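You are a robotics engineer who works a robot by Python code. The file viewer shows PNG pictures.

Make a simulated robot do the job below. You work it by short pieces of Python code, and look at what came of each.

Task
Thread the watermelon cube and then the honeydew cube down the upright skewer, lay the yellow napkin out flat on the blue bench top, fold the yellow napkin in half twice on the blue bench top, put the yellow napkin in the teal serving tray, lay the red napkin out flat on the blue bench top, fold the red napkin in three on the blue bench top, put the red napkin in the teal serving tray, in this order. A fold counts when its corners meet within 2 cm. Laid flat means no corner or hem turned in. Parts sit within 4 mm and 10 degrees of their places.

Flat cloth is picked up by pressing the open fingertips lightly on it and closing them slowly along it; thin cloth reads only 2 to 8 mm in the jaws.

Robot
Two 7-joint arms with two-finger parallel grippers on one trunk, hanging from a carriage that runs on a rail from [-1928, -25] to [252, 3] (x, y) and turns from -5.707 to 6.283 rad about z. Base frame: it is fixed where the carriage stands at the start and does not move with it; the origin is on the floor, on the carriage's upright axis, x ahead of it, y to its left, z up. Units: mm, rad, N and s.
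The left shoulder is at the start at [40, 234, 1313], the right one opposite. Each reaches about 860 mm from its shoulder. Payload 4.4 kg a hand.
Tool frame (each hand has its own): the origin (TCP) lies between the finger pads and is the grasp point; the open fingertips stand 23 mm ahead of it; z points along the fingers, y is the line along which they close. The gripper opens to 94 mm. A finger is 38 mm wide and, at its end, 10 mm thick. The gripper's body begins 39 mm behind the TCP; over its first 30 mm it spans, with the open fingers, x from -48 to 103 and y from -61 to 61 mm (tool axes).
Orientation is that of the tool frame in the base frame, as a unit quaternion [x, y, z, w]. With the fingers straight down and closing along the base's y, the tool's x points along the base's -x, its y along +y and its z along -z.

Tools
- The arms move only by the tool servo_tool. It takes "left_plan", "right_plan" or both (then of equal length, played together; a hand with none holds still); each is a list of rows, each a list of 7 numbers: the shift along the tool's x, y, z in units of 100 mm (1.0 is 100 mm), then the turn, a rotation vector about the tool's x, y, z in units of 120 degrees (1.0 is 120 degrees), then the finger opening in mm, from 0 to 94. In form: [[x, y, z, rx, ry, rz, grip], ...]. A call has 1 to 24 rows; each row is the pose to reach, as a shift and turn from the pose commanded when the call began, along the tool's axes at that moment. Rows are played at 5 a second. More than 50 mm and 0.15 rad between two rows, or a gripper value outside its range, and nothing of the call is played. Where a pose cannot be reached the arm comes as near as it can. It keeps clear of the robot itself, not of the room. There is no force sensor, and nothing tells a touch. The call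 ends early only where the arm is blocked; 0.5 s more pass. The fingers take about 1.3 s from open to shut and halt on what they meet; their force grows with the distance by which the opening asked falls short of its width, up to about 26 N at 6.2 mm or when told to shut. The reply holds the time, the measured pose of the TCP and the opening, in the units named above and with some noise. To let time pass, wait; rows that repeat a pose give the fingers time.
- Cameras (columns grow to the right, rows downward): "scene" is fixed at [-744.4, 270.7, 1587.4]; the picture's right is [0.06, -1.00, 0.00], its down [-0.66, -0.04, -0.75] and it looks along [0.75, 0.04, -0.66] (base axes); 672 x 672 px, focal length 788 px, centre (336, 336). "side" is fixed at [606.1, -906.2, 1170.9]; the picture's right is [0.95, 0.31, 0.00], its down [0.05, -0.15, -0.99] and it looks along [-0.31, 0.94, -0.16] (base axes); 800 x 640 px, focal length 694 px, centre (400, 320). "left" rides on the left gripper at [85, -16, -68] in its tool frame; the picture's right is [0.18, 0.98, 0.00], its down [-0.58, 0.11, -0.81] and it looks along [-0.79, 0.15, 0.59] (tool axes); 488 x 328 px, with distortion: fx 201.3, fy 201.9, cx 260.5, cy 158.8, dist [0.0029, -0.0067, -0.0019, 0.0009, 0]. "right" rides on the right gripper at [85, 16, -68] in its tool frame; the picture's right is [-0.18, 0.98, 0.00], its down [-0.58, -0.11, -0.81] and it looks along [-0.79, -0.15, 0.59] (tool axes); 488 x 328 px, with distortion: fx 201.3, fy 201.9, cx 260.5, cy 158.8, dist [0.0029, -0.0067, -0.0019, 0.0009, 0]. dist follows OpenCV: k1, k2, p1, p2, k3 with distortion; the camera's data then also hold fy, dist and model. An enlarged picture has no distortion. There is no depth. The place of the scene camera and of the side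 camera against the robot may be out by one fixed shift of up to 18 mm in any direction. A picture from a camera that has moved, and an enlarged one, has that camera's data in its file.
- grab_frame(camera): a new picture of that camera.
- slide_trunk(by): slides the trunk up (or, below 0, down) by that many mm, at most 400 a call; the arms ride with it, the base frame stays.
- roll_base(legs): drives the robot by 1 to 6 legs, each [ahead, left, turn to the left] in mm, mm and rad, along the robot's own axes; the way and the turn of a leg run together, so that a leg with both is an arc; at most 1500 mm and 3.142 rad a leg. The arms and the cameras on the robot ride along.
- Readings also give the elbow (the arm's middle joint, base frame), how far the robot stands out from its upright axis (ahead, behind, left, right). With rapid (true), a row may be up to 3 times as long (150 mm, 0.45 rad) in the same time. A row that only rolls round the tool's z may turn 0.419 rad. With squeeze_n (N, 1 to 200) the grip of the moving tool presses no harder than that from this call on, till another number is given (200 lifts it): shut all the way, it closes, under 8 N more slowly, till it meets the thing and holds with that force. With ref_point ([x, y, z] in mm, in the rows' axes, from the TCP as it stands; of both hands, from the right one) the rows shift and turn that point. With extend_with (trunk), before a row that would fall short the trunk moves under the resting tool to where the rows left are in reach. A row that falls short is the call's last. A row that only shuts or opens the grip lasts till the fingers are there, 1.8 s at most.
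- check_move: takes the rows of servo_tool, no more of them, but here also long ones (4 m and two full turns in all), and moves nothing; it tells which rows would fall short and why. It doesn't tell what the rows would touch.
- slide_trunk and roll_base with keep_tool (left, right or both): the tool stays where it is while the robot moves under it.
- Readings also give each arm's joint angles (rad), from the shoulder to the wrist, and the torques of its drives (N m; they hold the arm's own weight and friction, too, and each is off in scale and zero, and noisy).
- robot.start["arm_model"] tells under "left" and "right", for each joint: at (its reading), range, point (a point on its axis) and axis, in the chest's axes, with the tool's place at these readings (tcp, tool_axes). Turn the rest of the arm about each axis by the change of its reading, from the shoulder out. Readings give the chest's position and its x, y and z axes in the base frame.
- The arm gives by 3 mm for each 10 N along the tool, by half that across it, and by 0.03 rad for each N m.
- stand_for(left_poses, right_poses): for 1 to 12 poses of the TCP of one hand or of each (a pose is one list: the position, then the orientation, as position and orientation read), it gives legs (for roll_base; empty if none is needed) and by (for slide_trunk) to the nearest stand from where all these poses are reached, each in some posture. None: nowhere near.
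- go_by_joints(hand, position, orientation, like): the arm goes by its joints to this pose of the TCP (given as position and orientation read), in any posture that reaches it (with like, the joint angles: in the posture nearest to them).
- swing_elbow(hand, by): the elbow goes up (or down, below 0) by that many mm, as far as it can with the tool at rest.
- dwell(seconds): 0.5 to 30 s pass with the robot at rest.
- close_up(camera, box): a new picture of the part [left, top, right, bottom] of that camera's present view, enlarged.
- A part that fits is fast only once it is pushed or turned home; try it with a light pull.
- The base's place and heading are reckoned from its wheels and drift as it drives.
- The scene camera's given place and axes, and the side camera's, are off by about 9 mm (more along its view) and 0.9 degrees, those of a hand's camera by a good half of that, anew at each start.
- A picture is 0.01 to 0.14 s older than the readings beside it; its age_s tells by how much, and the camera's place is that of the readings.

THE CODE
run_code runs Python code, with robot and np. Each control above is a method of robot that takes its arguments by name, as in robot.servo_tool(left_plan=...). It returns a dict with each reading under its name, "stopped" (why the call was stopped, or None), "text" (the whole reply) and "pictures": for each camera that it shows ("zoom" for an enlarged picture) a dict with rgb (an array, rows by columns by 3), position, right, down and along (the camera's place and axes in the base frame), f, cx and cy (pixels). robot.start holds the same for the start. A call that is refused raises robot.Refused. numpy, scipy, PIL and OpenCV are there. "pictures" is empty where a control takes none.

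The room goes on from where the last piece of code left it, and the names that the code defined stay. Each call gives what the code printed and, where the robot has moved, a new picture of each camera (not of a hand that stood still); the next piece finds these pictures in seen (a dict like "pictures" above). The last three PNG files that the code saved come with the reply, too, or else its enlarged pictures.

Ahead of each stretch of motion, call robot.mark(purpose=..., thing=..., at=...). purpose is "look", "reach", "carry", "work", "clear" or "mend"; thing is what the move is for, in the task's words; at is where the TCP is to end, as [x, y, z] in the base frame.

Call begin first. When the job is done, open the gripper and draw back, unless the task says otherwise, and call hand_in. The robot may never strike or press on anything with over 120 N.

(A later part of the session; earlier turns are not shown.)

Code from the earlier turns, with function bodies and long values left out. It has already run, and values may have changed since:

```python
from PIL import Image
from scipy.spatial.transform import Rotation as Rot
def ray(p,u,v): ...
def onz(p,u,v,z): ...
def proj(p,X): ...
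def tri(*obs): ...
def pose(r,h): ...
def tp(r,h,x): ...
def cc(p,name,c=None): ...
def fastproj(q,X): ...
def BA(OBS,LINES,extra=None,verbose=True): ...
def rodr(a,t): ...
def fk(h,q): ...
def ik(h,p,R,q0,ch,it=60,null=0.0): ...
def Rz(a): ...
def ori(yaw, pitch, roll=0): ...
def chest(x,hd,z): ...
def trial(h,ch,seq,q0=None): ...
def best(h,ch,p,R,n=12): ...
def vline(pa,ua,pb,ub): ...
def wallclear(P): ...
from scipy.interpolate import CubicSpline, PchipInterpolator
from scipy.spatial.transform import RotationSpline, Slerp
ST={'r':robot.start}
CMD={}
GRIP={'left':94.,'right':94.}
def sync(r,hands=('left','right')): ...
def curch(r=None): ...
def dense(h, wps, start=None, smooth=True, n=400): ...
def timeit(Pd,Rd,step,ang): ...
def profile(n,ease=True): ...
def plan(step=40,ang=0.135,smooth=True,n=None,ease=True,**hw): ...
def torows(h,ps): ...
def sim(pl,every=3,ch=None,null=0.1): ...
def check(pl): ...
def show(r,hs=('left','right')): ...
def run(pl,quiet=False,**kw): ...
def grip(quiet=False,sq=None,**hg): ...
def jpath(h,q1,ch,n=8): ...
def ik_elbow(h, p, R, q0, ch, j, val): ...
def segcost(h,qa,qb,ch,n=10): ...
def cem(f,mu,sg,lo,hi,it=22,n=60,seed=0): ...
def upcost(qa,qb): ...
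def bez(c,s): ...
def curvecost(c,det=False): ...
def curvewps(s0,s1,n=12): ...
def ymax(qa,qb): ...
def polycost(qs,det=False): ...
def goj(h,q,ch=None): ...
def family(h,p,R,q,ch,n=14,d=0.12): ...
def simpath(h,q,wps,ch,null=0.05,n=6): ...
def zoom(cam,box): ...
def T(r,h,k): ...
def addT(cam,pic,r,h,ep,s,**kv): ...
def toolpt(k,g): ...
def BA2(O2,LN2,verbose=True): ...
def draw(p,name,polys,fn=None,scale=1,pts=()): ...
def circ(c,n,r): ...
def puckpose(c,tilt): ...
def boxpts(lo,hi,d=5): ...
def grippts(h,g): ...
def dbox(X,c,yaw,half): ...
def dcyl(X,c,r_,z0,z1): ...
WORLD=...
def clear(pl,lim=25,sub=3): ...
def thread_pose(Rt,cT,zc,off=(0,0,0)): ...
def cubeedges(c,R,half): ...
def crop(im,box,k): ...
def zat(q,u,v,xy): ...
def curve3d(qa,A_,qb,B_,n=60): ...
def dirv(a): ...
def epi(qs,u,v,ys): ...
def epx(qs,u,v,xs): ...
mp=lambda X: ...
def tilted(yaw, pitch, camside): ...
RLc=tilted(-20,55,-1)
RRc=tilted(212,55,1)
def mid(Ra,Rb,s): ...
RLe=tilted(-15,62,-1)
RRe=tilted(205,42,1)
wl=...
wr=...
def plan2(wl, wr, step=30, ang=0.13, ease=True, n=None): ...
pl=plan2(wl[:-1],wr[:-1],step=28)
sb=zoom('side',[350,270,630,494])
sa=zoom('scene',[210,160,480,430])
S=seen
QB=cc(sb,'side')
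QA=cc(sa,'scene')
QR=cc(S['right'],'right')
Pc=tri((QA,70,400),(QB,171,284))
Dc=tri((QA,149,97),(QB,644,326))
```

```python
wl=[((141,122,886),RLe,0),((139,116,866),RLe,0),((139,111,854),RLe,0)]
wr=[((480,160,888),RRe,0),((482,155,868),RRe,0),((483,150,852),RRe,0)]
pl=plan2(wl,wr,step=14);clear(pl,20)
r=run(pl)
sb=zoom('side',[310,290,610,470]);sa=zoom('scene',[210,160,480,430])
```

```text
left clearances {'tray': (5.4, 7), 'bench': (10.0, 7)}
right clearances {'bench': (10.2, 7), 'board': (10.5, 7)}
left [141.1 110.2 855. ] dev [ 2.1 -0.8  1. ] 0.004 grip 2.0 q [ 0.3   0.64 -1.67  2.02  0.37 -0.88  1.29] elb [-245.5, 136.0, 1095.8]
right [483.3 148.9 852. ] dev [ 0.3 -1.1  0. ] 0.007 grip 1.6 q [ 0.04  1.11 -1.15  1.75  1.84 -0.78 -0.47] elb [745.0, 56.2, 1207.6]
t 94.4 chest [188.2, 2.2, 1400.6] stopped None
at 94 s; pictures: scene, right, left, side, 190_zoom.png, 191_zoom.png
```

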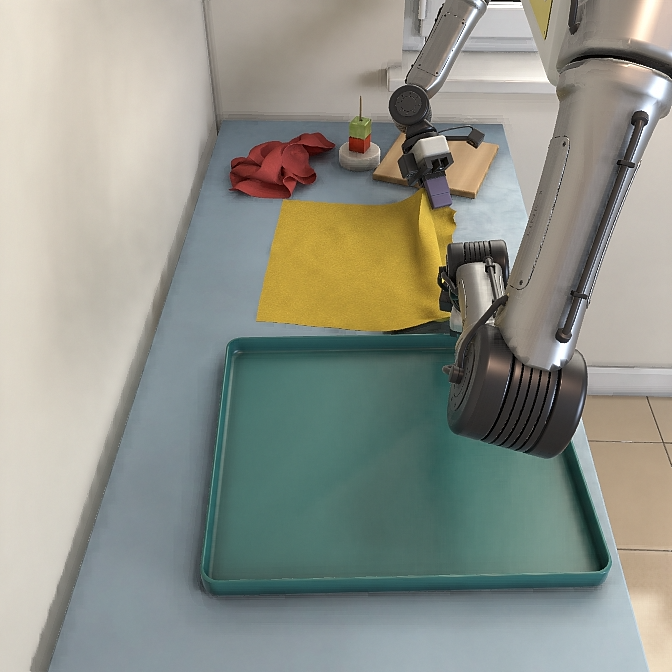

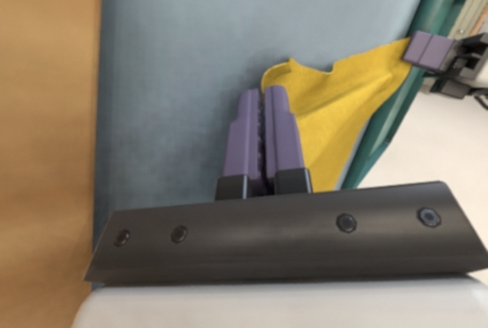

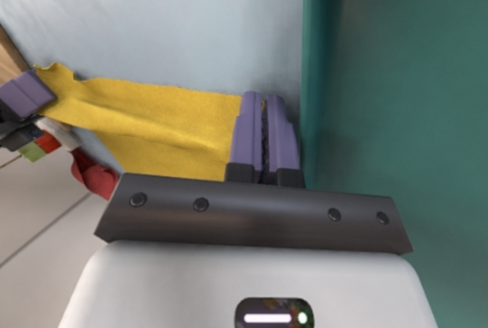

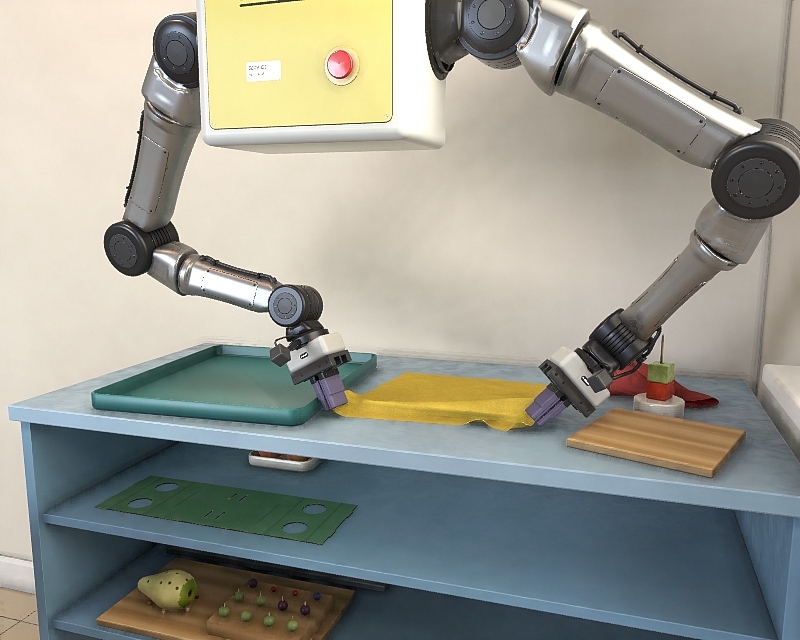

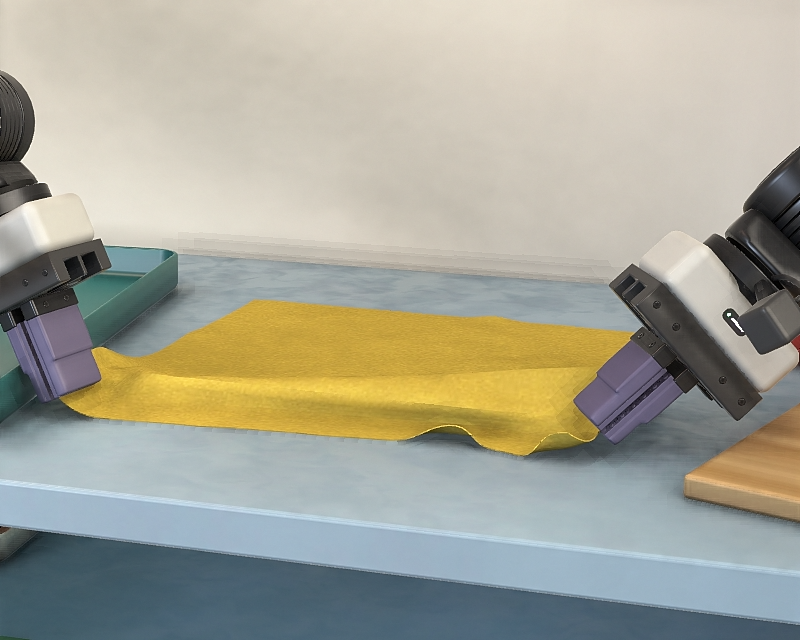

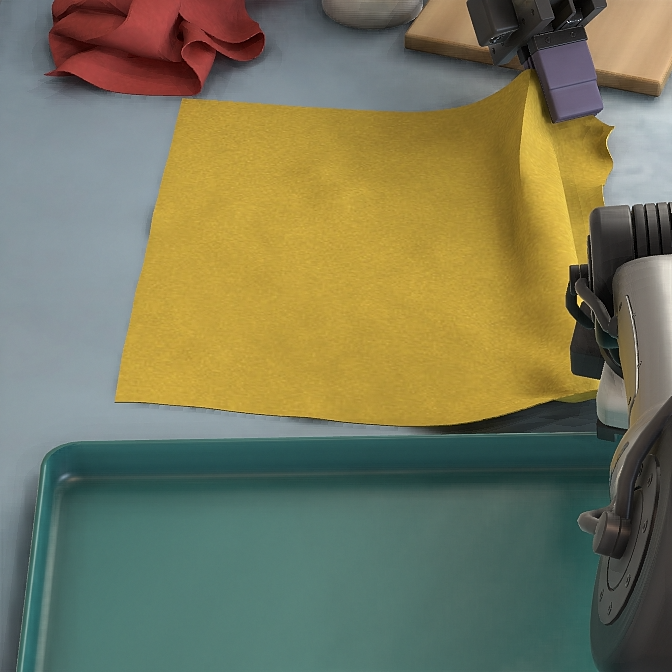

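```python
robot.mark(purpose='clear',thing='yellow napkin')
r=grip(left=20,right=18,quiet=True)
pL,RL_=CMD['left'];pR,RR_=CMD['right']
wl=[(pL-35*RL_[:,2],RL_,24),((135,95,935),ori(215,95),50)]
wr=[(pR-42*RR_[:,2],RR_,22),((500,125,935),ori(-40,95),50)]
pl=plan2(wl,wr,step=25);clear(pl,20)
r=run(pl)
sb=zoom('side',[310,290,610,470]);sa=zoom('scene',[210,160,480,430])
```

```text
left clearances {'bench': (8.7, 1), 'tray': (-2.8, 1)}
right clearances {'bench': (6.4, 1), 'board': (13.6, 1)}
left [137.3  95.  937.1] dev [2.3 0.  2.1] 0.006 grip 50.6 q [ 0.5   0.45 -1.93  2.29  0.25 -1.64  1.  ] elb [-180.9, 202.2, 1090.5]
right [500.  124.9 936.2] dev [ 0.  -0.1  1.2] 0.007 grip 50.0 q [-0.09  1.29 -1.19  2.37  0.26 -1.03  0.46] elb [775.0, 34.9, 1269.4]
t 98.5 chest [188.2, 2.3, 1400.3] stopped None
at 99 s; pictures: scene, right, left, side, 195_zoom.png, 196_zoom.png
```

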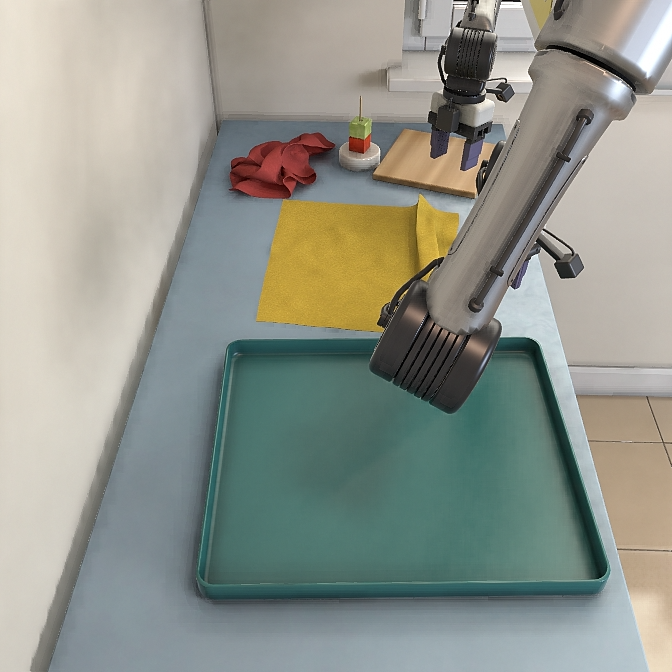

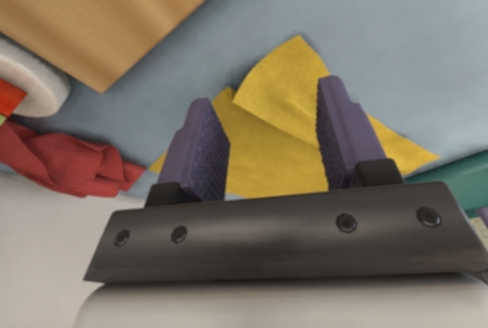

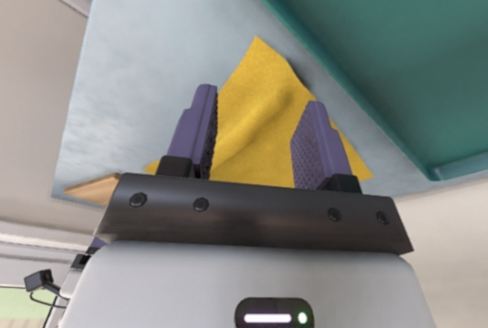

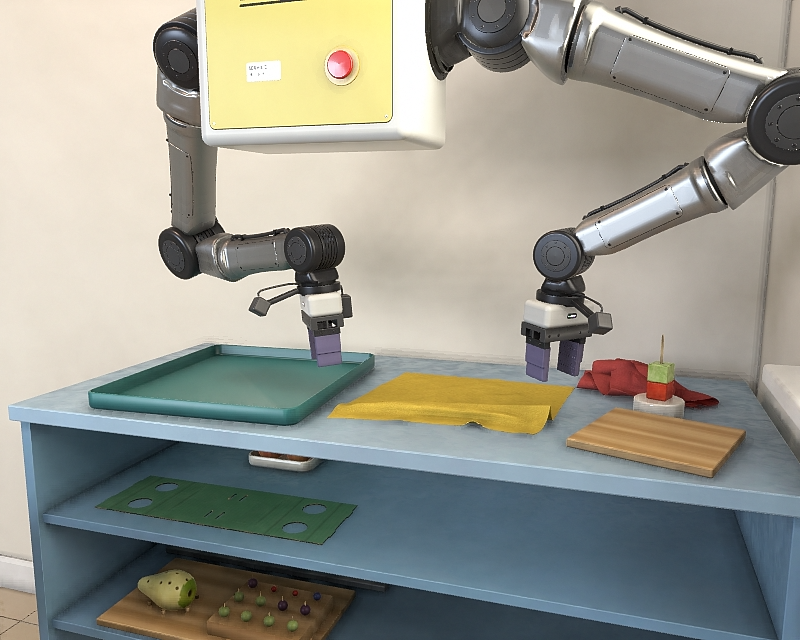

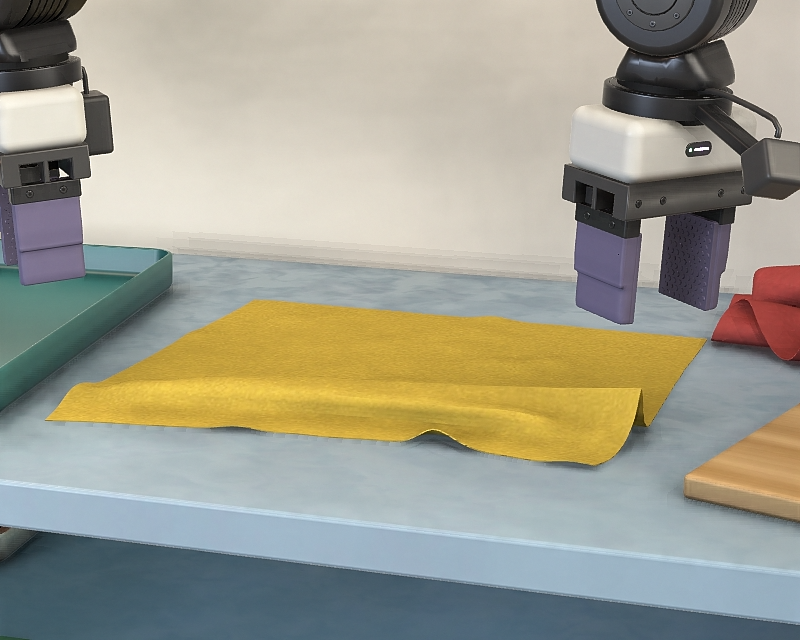

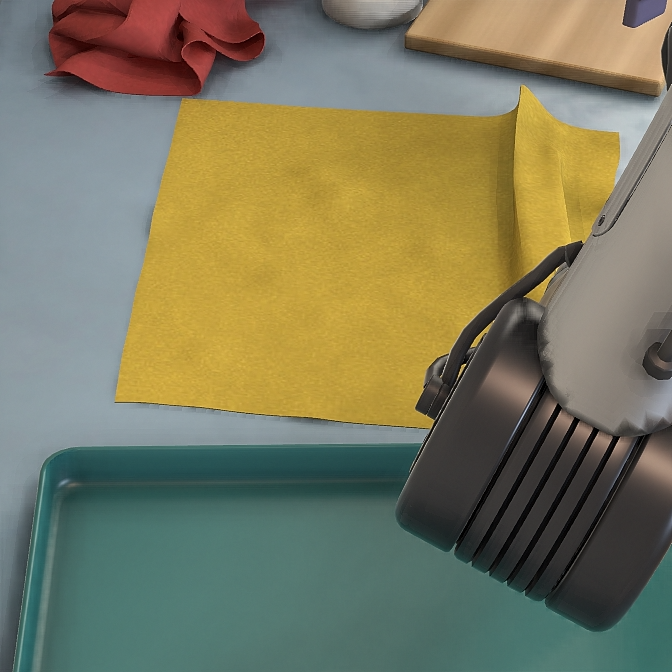

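```python
S=seen;QB=cc(sb,'side');QA=cc(sa,'scene');QL=cc(S['left'],'left');QR=cc(S['right'],'right')
print('P',*tri((QA,116,402),(QB,252,299)),'D',*tri((QA,182,98),(QB,707,338)),'Q',*tri((QA,619,132),(QB,596,465)),'A',*tri((QL,256,35),(QB,46,420)))
print('ridge R',*tri((QA,522,85),(QB,641,388)),'foot',onz(QA,505,116,820),onz(QB,648,426,820),'Q by right',onz(QR,301,34,820),'A by left',onz(QL,256,35,820),onz(QB,46,420,820))
print('ridge L',*tri((QL,287,60),(QB,80,383)),'ripple',onz(QB,408,441,820),onz(QB,480,452,820))
sc=cc(S['scene'],'scene')
TR=np.array([onz(sc,*uv,850) for uv in [(226,340),(534,337),(611,581),(195,589)]]);print(TR)
tc=TR.mean(0);tyaw=np.degrees(np.arctan2(*(TR[0]-TR[3]+TR[1]-TR[2])[[1,0]]));tc[2]=835;print(tc,tyaw)
```

```text
P [160.8 432.5 820.5] [0.2 0.2] D [509.7 427.3 820.7] [0. 0.] Q [475.3 109.  822.3] [0.2 0.2] A [141.1  90.2 819.7] [0.1 0.1]
ridge R [491.  179.8 849.6] [0.2 0.2] foot [497. 190. 820.] [493.8 200.5 820. ] Q by right [469.8 109.  820. ] A by left [141.1  90.2 820. ] [141.4  89.2 820. ]
ridge L [140.  128.3 828.3] [7.8 7.8] ripple [362.1 122.7 820. ] [406.8 116.4 820. ]
[[  84.1  464.2  850. ]
 [ 111.1   30.8  850. ]
 [-274.3    4.7  850. ]
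 [-304.3  436.3  850. ]]
[-95.8 234.  835. ] 3.9882859780406035
at 99 s; pictures: none, as the robot has not moved
```

```python
def clear(pl,lim=25,sub=3,ok=('bench',),need=2.0):
    bad=False
    for h,ps in pl.items():
        ps=[(*CMD[h],ST['r'][h+'_grip_width'])]+list(ps);best_={}
        for i in range(1,len(ps)):
            sl=Slerp([0,1],Rot.from_matrix([ps[i-1][1],ps[i][1]]))
            for s in np.linspace(0,1,sub+1)[1:]:
                X=grippts(h,ps[i-1][2]*(1-s)+s*ps[i][2])@sl(s).as_matrix().T+ps[i-1][0]*(1-s)+s*ps[i][0]
                for k,f in WORLD.items():
                    d=f(X).min()
                    if d<best_.get(k,(lim,))[0]: best_[k]=(round(float(d),1),i)
        print(h,'clearances',best_)
        bad|=any(v[0]<(need if k not in ok else -5) for k,v in best_.items())
    if bad: raise RuntimeError('too close; nothing moved')
RLv=ori(180,90);RRv=ori(0,90);ZP=842.0
wl=[((162,108,868),RLv,14),((162,108,ZP),RLv,14)]
wr=[((456,128,870),RRv,14),((456,128,ZP),RRv,14)]
robot.mark(purpose='reach',thing='yellow napkin',at=[456,128,ZP])
pl=plan2(wl,wr,step=20);clear(pl);tq0={h:np.array(ST['r'][h+'_joint torques']) for h in('left','right')}
r=run(pl);print(r['left_joint torques'],r['right_joint torques'])
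sb=zoom('side',[310,330,560,480]);zoom('right',[190,40,340,170]);zoom('left',[190,40,340,170]);
```

```text
left clearances {'bench': (0.0, 9)}
right clearances {'bench': (0.0, 9)}
left [164.9 106.2 844.8] dev [ 2.9 -1.8  2.8] 0.005 grip 14.5 q [ 0.62  0.27 -2.1   1.93  0.4  -1.4   0.5 ] elb [-116.8, 245.8, 1091.9]
right [457.4 128.2 843.8] dev [1.4 0.2 1.8] 0.003 grip 14.0 q [ 0.07  1.02 -1.39  2.09  0.25 -1.1  -0.22] elb [723.5, 59.9, 1177.0]
t 100.6 chest [188.6, 2.0, 1402.6] stopped None
[4.61, -1.76, 5.05, 7.43, -0.05, 0.31, 0.08] [3.2, 9.36, 1.76, 3.77, 0.06, -0.01, -0.1]
at 101 s; pictures: scene, right, left, side, 199_zoom.png, 200_zoom.png, 201_zoom.png
```

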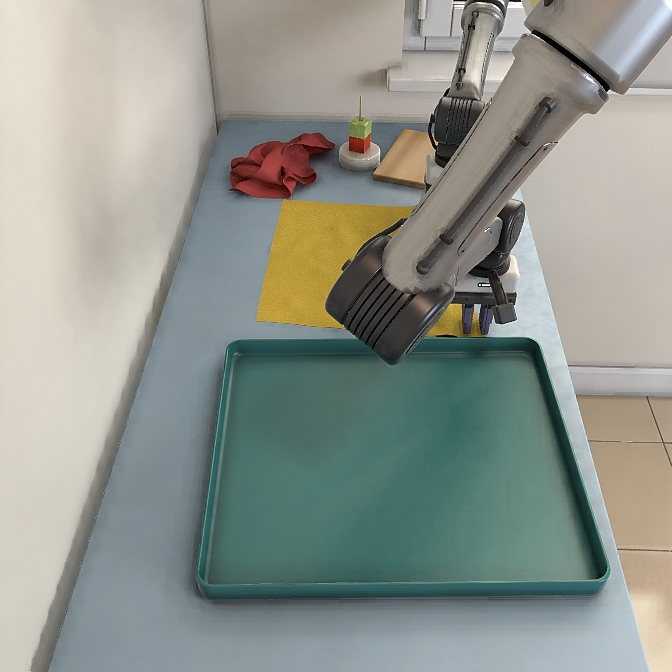

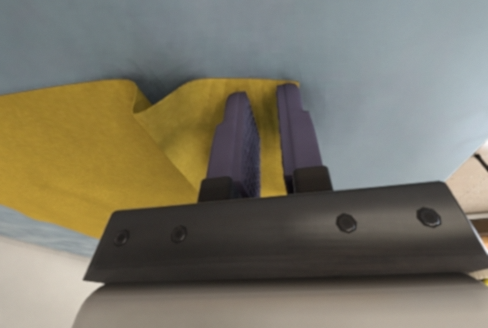

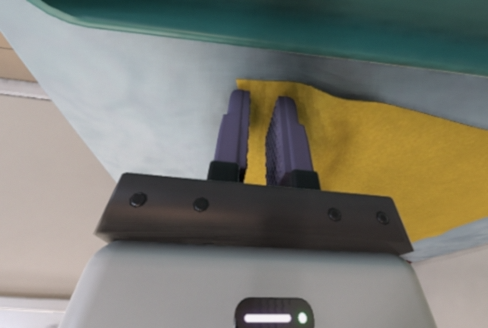

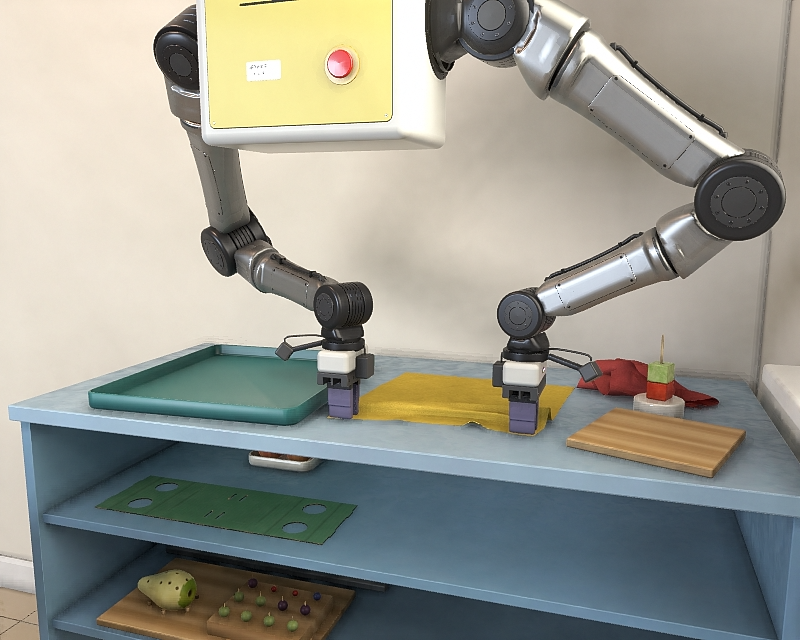

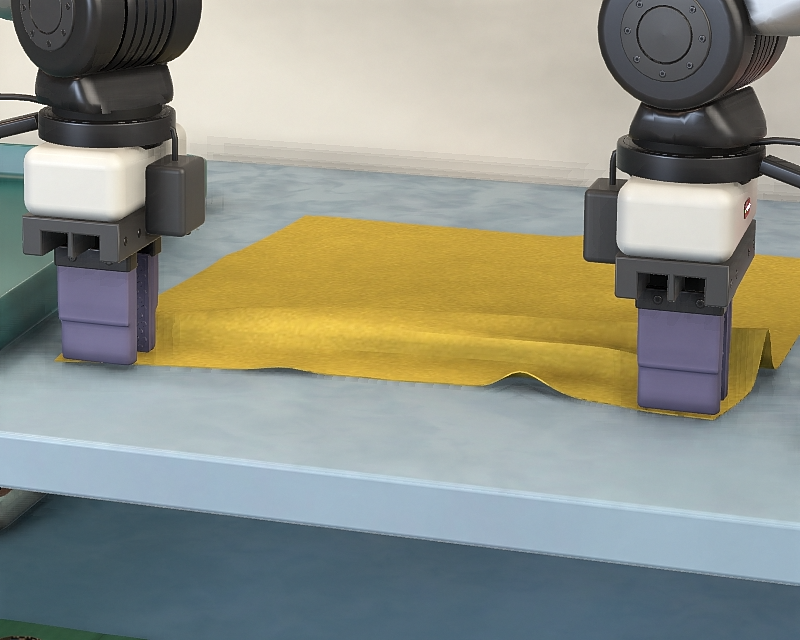

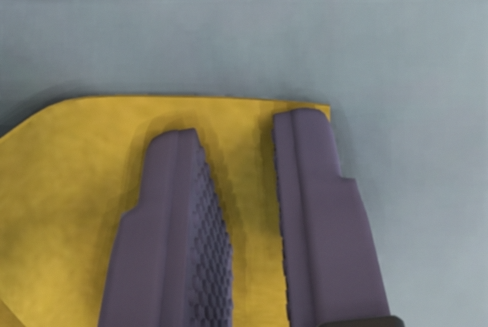

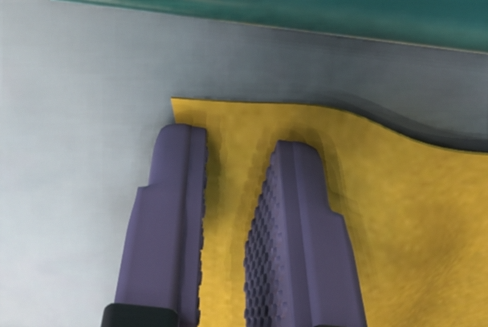

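```python
robot.mark(purpose='work',thing='yellow napkin',at=[479,92,ZP])
wl=[((159,100,ZP-.5),RLv,14)];wr=[((479,92,ZP-.5),RRv,14)]
r=run(plan2(wl,wr,step=8));print(r['left_joint torques'],r['right_joint torques'])
sb=zoom('side',[310,330,590,480]);zoom('right',[100,40,340,200]);zoom('left',[190,40,430,200]);
```

```text
left [160.7 101.7 843.5] dev [1.7 1.7 2. ] 0.003 grip 14.0 q [ 0.61  0.28 -2.11  1.94  0.38 -1.4   0.5 ] elb [-119.9, 243.9, 1089.8]
right [477.9  92.5 844. ] dev [-1.1  0.5  2.5] 0.007 grip 13.7 q [-0.    1.08 -1.41  2.11  0.16 -1.03 -0.17] elb [739.4, 39.4, 1199.4]
t 102.4 chest [188.5, 2.4, 1402.2] stopped None
[4.33, -0.94, 4.39, 6.55, 0.23, -0.27, 0.08] [-0.54, 12.94, -0.47, 2.4, 0.24, -0.61, -0.02]
at 102 s; pictures: scene, right, left, side, 204_zoom.png, 205_zoom.png, 206_zoom.png
```

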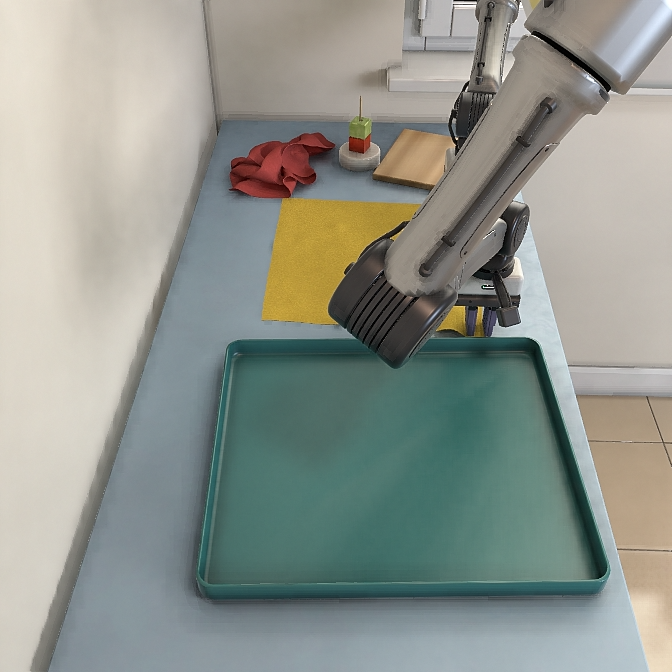

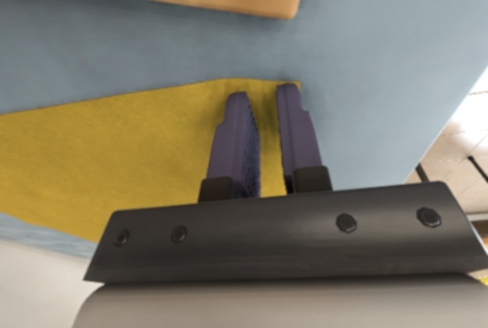

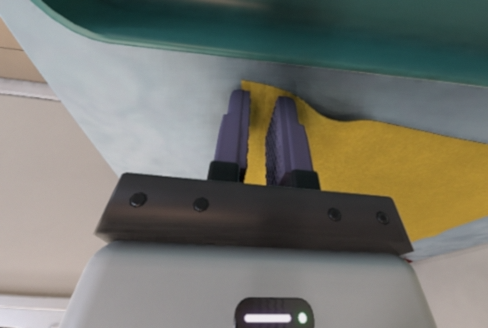

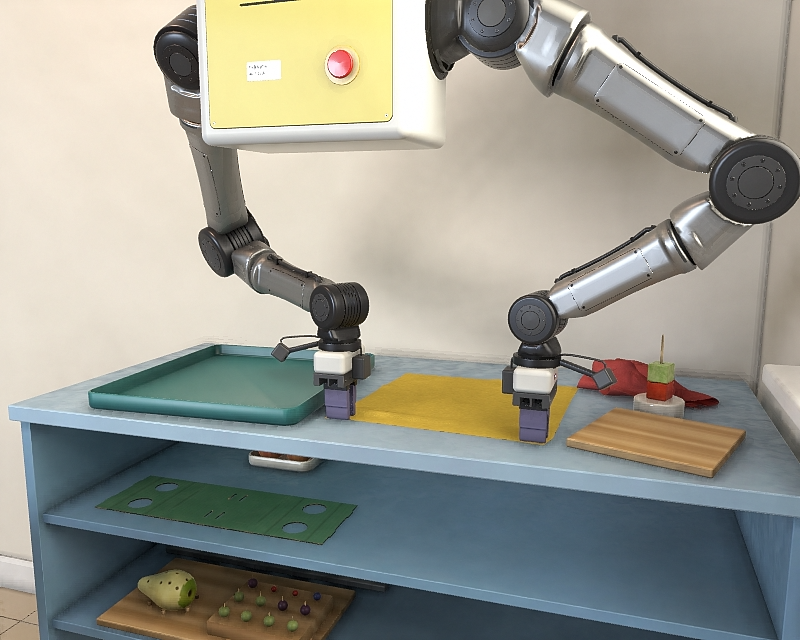

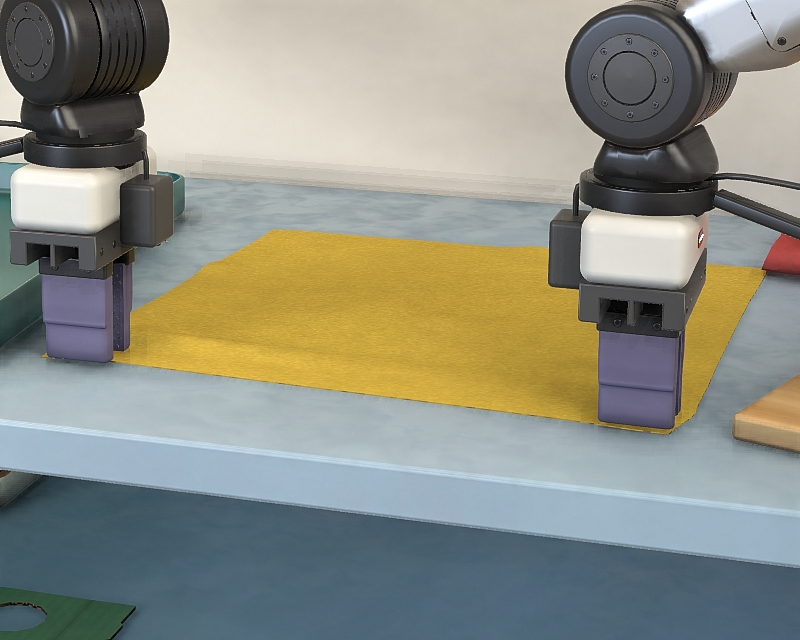

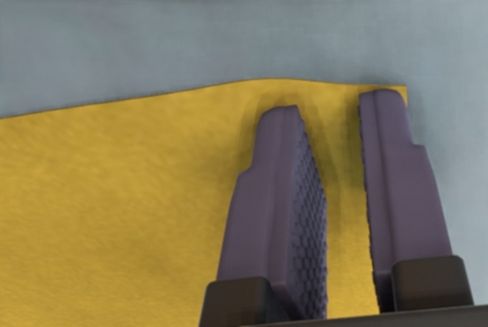

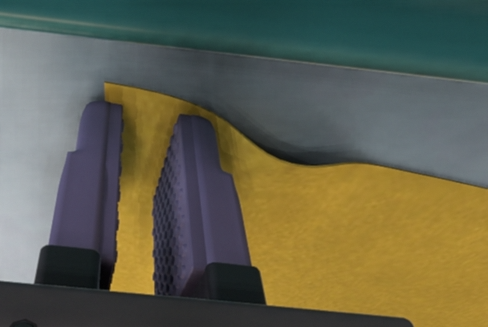

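```python
r=run(plan(step=5,left=[((159,92,ZP-.5),RLv,14)]),quiet=True)
robot.mark(purpose='clear',thing='yellow napkin',at=[480,95,905])
wl=[((159,92,860),RLv,14),((160,100,905),RLv,44)];wr=[((479,92,862),RRv,14),((480,95,905),RRv,44)]
pl=plan2(wl,wr,step=22);clear(pl);r=run(pl);r=robot.dwell(seconds=1.0);ST['r']=r
sb=zoom('side',[310,320,590,480]);sa=zoom('scene',[230,170,430,370])
```

```text
left clearances {'bench': (2.4, 1)}
right clearances {'bench': (2.8, 1)}
left [161.7 100.2 904.4] dev [ 1.7  0.2 -0.6] 0.006 grip 43.6 q [ 0.66  0.29 -2.08  2.13  0.43 -1.55  0.55] elb [-123.0, 256.3, 1101.6]
right [481.4  94.2 905.6] dev [ 1.4 -0.8  0.6] 0.004 grip 44.3 q [ 0.01  1.19 -1.39  2.31  0.2  -1.13 -0.16] elb [760.2, 43.0, 1233.9]
t 104.7 chest [188.3, 2.4, 1401.2] stopped None
at 106 s; pictures: scene, right, left, side, 211_zoom.png, 212_zoom.png
```

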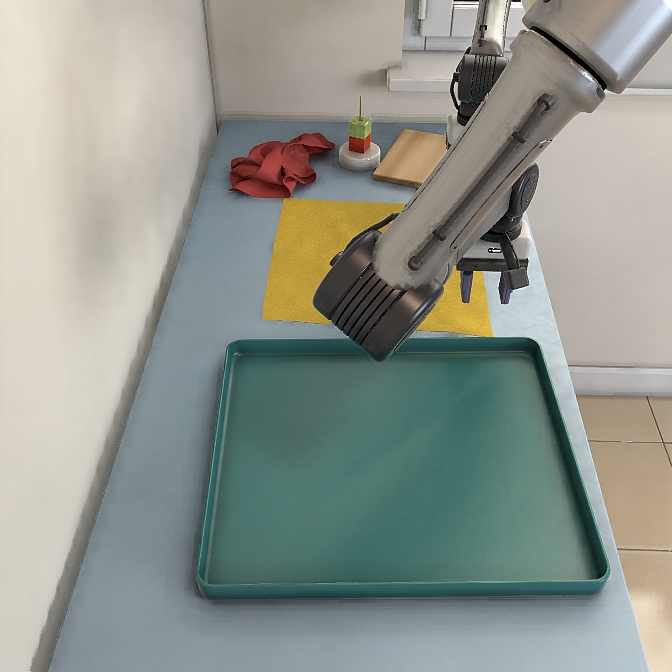

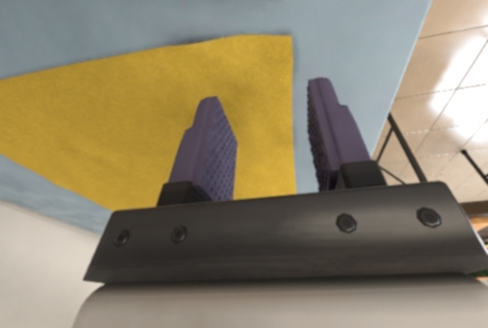

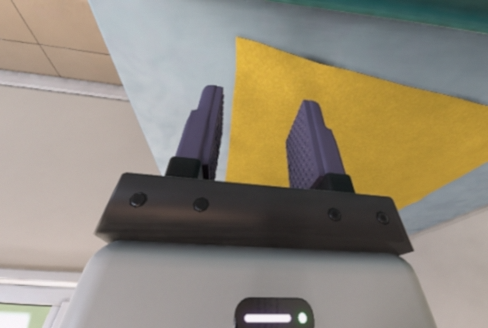

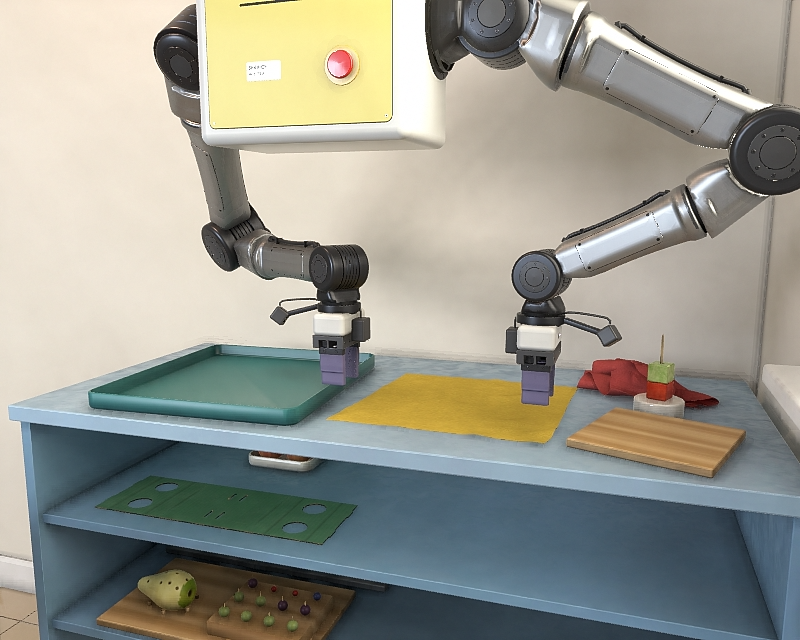

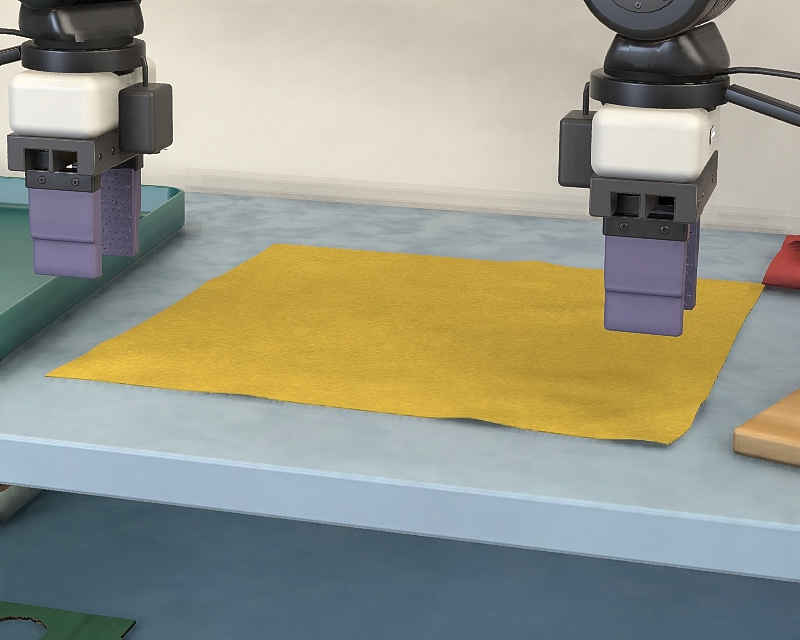

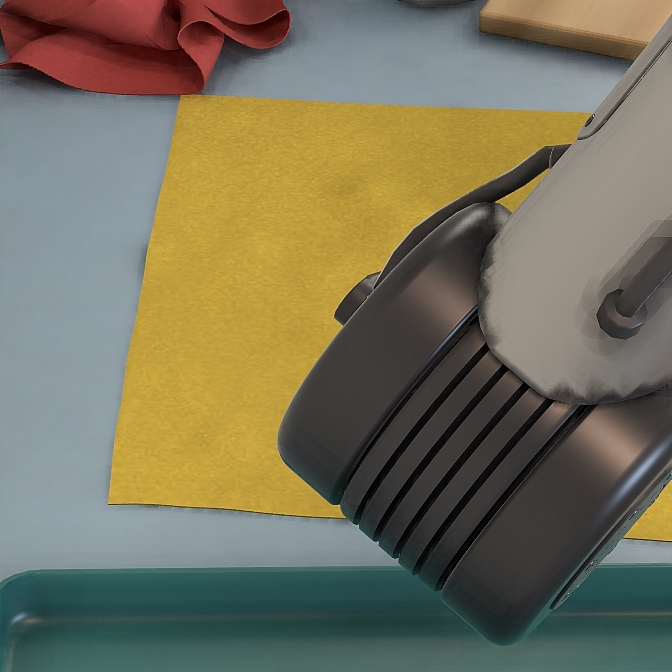

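```python
S=seen;QB=cc(sb,'side');QA=cc(sa,'scene');QL=cc(S['left'],'left');QR=cc(S['right'],'right')
cP=tri((QA,108,503),(QB,274,243))[0];cD=tri((QA,181,95),(QB,765,284))[0];cA=tri((QL,237,37),(QB,45,376))[0];cQ=tri((QR,291,36),(QB,670,443))[0]
print(cP,cD,cA,cQ,[round(np.linalg.norm(a_-b_)) for a_,b_ in((cP,cD),(cD,cQ),(cQ,cA),(cA,cP),(cA,cD),(cP,cQ))])
def pinch_rows(h,p0,R,inward,g0,n=8):
    # the inner finger stays put while the outer one closes up to it
    return [(p0+inward*(g0-g)/2,R,g) for g in np.linspace(g0,3,n+1)[1:]]+[(p0+inward*(g0-3)/2,R,0)]
g0=38;Y=np.array([0,1.,0])
pl0=np.array([cA[0]+18-1.5,cA[1]+5+g0/2,ZP-.5]);pr0=np.array([cQ[0]-16,cQ[1]+5+g0/2,ZP-.5])
robot.mark(purpose='reach',thing='yellow napkin',at=list(pr0))
pl=plan2([(pl0+[0,0,18],RLv,g0),(pl0,RLv,g0)],[(pr0+[0,0,18],RRv,g0),(pr0,RRv,g0)],step=16);clear(pl)
robot.mark(purpose='work',thing='yellow napkin',at=list(pr0))
pl['left']+=pinch_rows('left',pl0,RLv,Y,g0);pl['right']+=pinch_rows('right',pr0,RRv,Y,g0)
r=run(pl)
zoom('right',[170,40,360,190]);zoom('left',[170,40,360,190]);sb=zoom('side',[310,320,590,480])
```

```text
[166.2 424.9 820.4] [514.7 426.5 820.1] [143.   80.  819.2] [494.3  73.7 823.2] [349, 353, 351, 346, 508, 481]
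left clearances {'bench': (-0.5, 6)}
right clearances {'bench': (-0.5, 6)}
left [162.6 120.8 844.5] dev [ 3.1 -0.7  3. ] 0.009 grip 0.0 q [ 0.64  0.29 -2.09  1.93  0.43 -1.37  0.47] elb [-123.8, 255.2, 1095.6]
right [478.4 115.9 844.6] dev [0.1 0.7 3.1] 0.009 grip 0.0 q [ 0.04  1.07 -1.38  2.1   0.24 -1.05 -0.23] elb [737.6, 50.6, 1197.4]
t 109.6 chest [188.5, 2.4, 1400.7] stopped None
at 110 s; pictures: scene, right, left, side, 215_zoom.png, 216_zoom.png, 217_zoom.png
```

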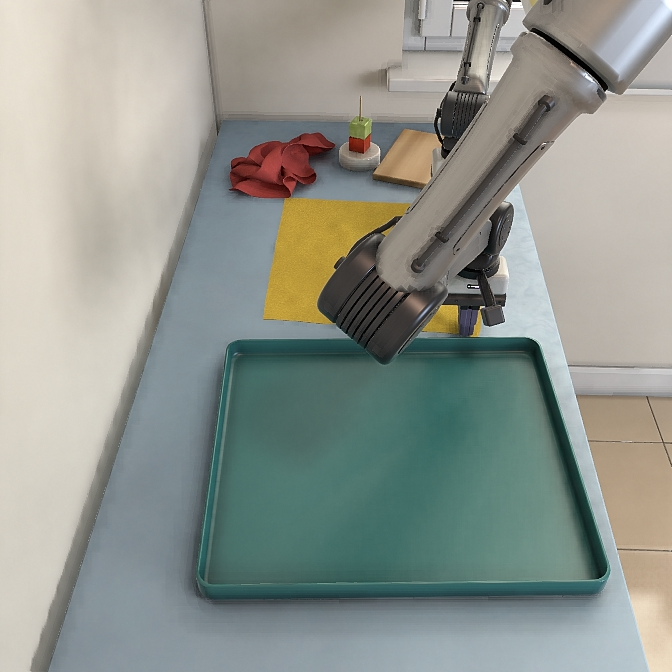

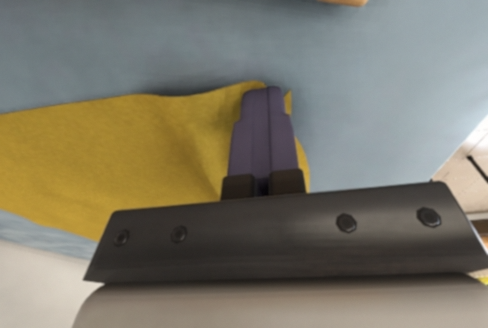

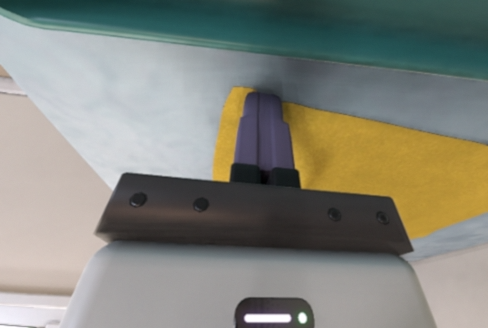

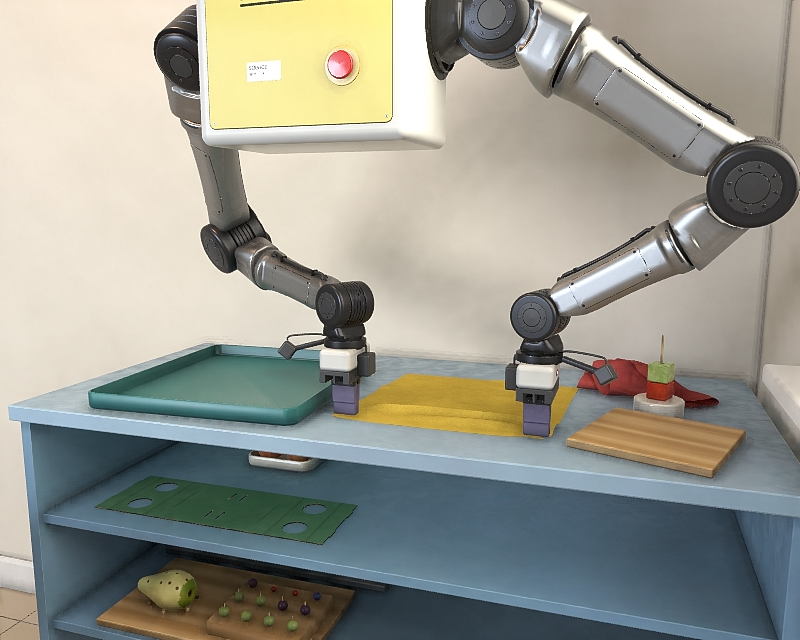

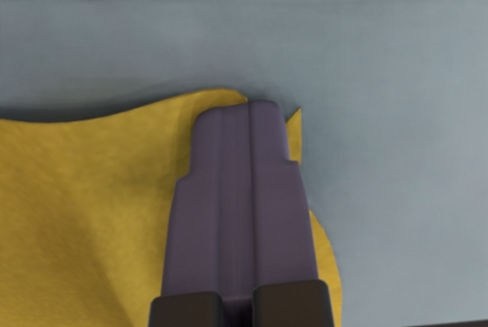

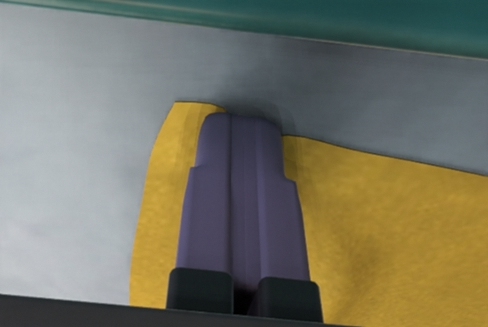

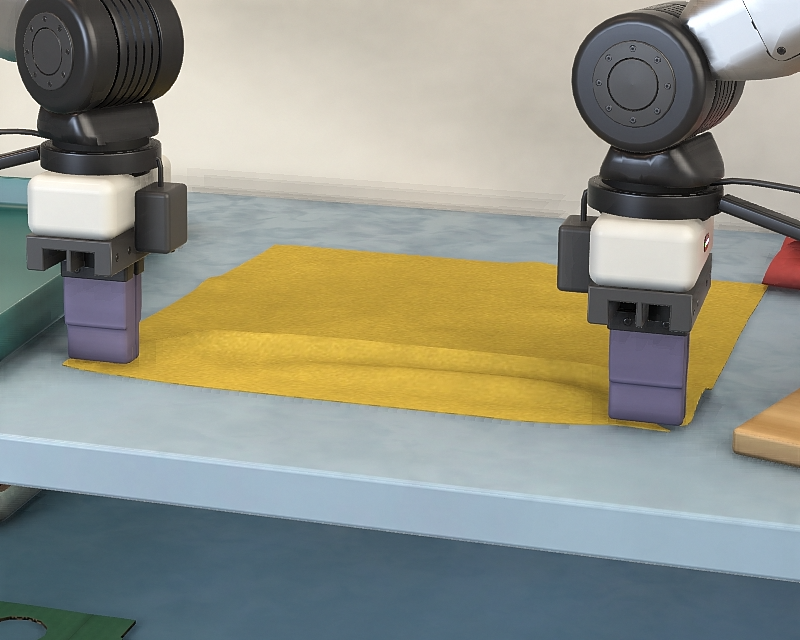

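```python
zl=zoom('left',[170,40,360,190]);zr=zoom('right',[170,40,360,190])
QB=cc(sb,'side')
cA=tri((cc(zl,'left'),174,101),(QB,62,364));cQ=tri((cc(zr,'right'),301,107),(QB,668,431));print(cA,cQ)
print('left hem',onz(cc(zl,'left'),130,280,820.3),'right hem',onz(cc(zr,'right'),341,290,820.3))
for h in('left','right'): print(h,np.array2string(pose(ST['r'],h)[1][:,2],precision=4))
sb=zoom('side',[430,380,590,460]);sa=zoom('scene',[400,280,520,360]);zoom('right',[60,40,260,190]);
```

```text
(array([143.3, 102.4, 819.9]), array([0.1, 0.1])) (array([491.1, 100.9, 820. ]), array([0.8, 0.8]))
left hem [228.5  90.4 820.3] right hem [406.3  91.  820.3]
left [ 0.006 -0.006 -1.   ]
right [-0.002 -0.006 -1.   ]
at 110 s; pictures: 221_zoom.png, 222_zoom.png, 223_zoom.png
```

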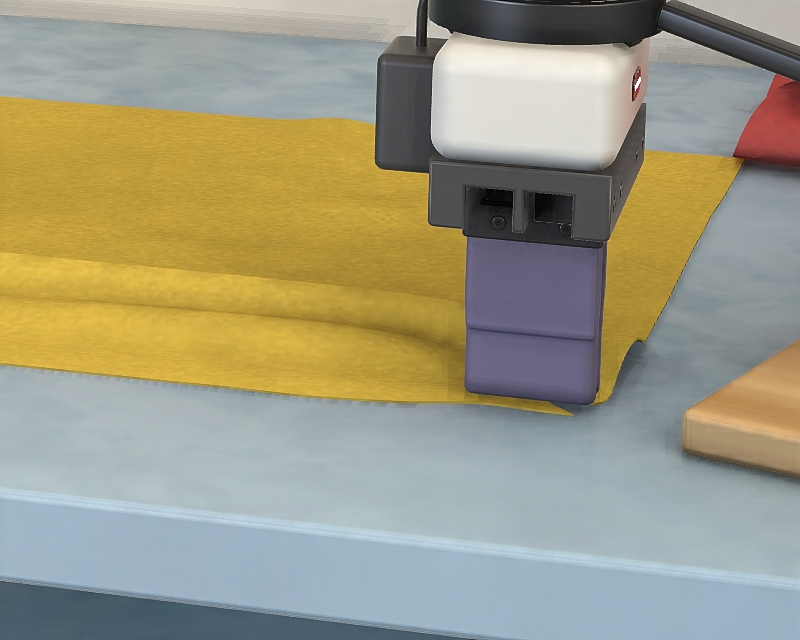

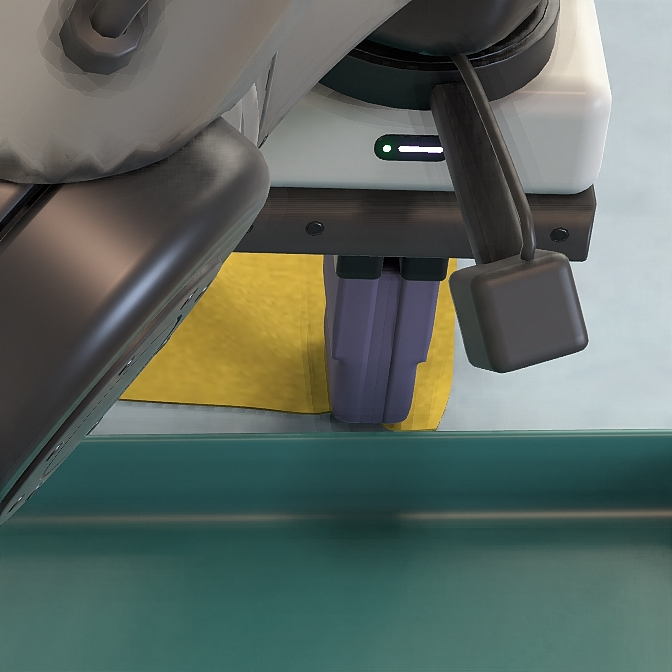

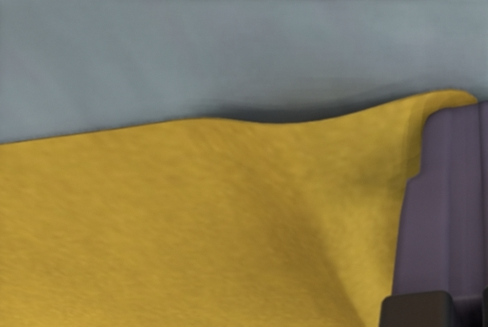

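```python
g0=56;ZQ=840.0
pl0=np.array([143.3+17-2,102.4+2+g0/2,ZQ]);pr0=np.array([492-16,100.9+2+g0/2,ZQ])
robot.mark(purpose='mend',thing='yellow napkin',at=list(pr0))
pl={}
for h,p0,R in(('left',pl0,RLv),('right',pr0,RRv)):
    c=CMD[h][0]
    pl[h]=[(c+[0,0,12],R,4),(c+[0,2,22],R,18),((c+p0)/2+[0,0,26],R,32),(p0+[0,0,26],R,46),(p0+[0,0,22],R,g0),(p0+[0,0,14],R,g0),(p0+[0,0,6],R,g0),(p0,R,g0)]
clear(pl);r=run(pl)
zl=zoom('left',[150,40,380,190]);zr=zoom('right',[150,40,380,190])
for h in('left','right'): print(h,np.array2string(pose(r,h)[1][:,2],precision=4))
r=run({'left':[(pl0+Y*(g0-g)/2,RLv,g) for g in np.linspace(g0,36,6)[1:]],'right':[(pr0+Y*(g0-g)/2,RRv,g) for g in np.linspace(g0,36,6)[1:]]})
zl2=zoom('left',[150,40,380,190]);zr2=zoom('right',[150,40,380,190])
Image.fromarray(np.vstack([np.hstack([zl['rgb'],zr['rgb']]),np.hstack([zl2['rgb'],zr2['rgb']])])).save('a.png')
```

```text
left clearances {'bench': (-2.0, 8)}
right clearances {'bench': (-2.0, 8)}
left [159.  133.9 844.1] dev [0.7 1.5 4.1] 0.004 grip 55.9 q [ 0.65  0.3  -2.08  1.92  0.44 -1.36  0.44] elb [-128.4, 253.7, 1102.8]
right [477.7 130.  844.4] dev [ 1.7 -0.9  4.4] 0.003 grip 56.0 q [ 0.08  1.06 -1.4   2.08  0.27 -1.05 -0.23] elb [734.3, 61.5, 1194.5]
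t 111.5 chest [188.4, 2.7, 1402.3] stopped None
left [ 0.  0. -1.]
right [-0.002  0.    -1.   ]
left [160.3 141.5 844.8] dev [ 2.  -0.9  4.8] 0.005 grip 34.2 q [ 0.67  0.3  -2.08  1.91  0.46 -1.34  0.44] elb [-128.0, 261.8, 1107.2]
right [477.7 140.2 844.6] dev [ 1.7 -0.7  4.6] 0.003 grip 35.7 q [ 0.11  1.06 -1.39  2.08  0.3  -1.05 -0.26] elb [735.8, 66.1, 1191.5]
t 113.1 chest [189.2, 2.5, 1402.2] stopped None
at 113 s; pictures: scene, right, left, side, a.png
```

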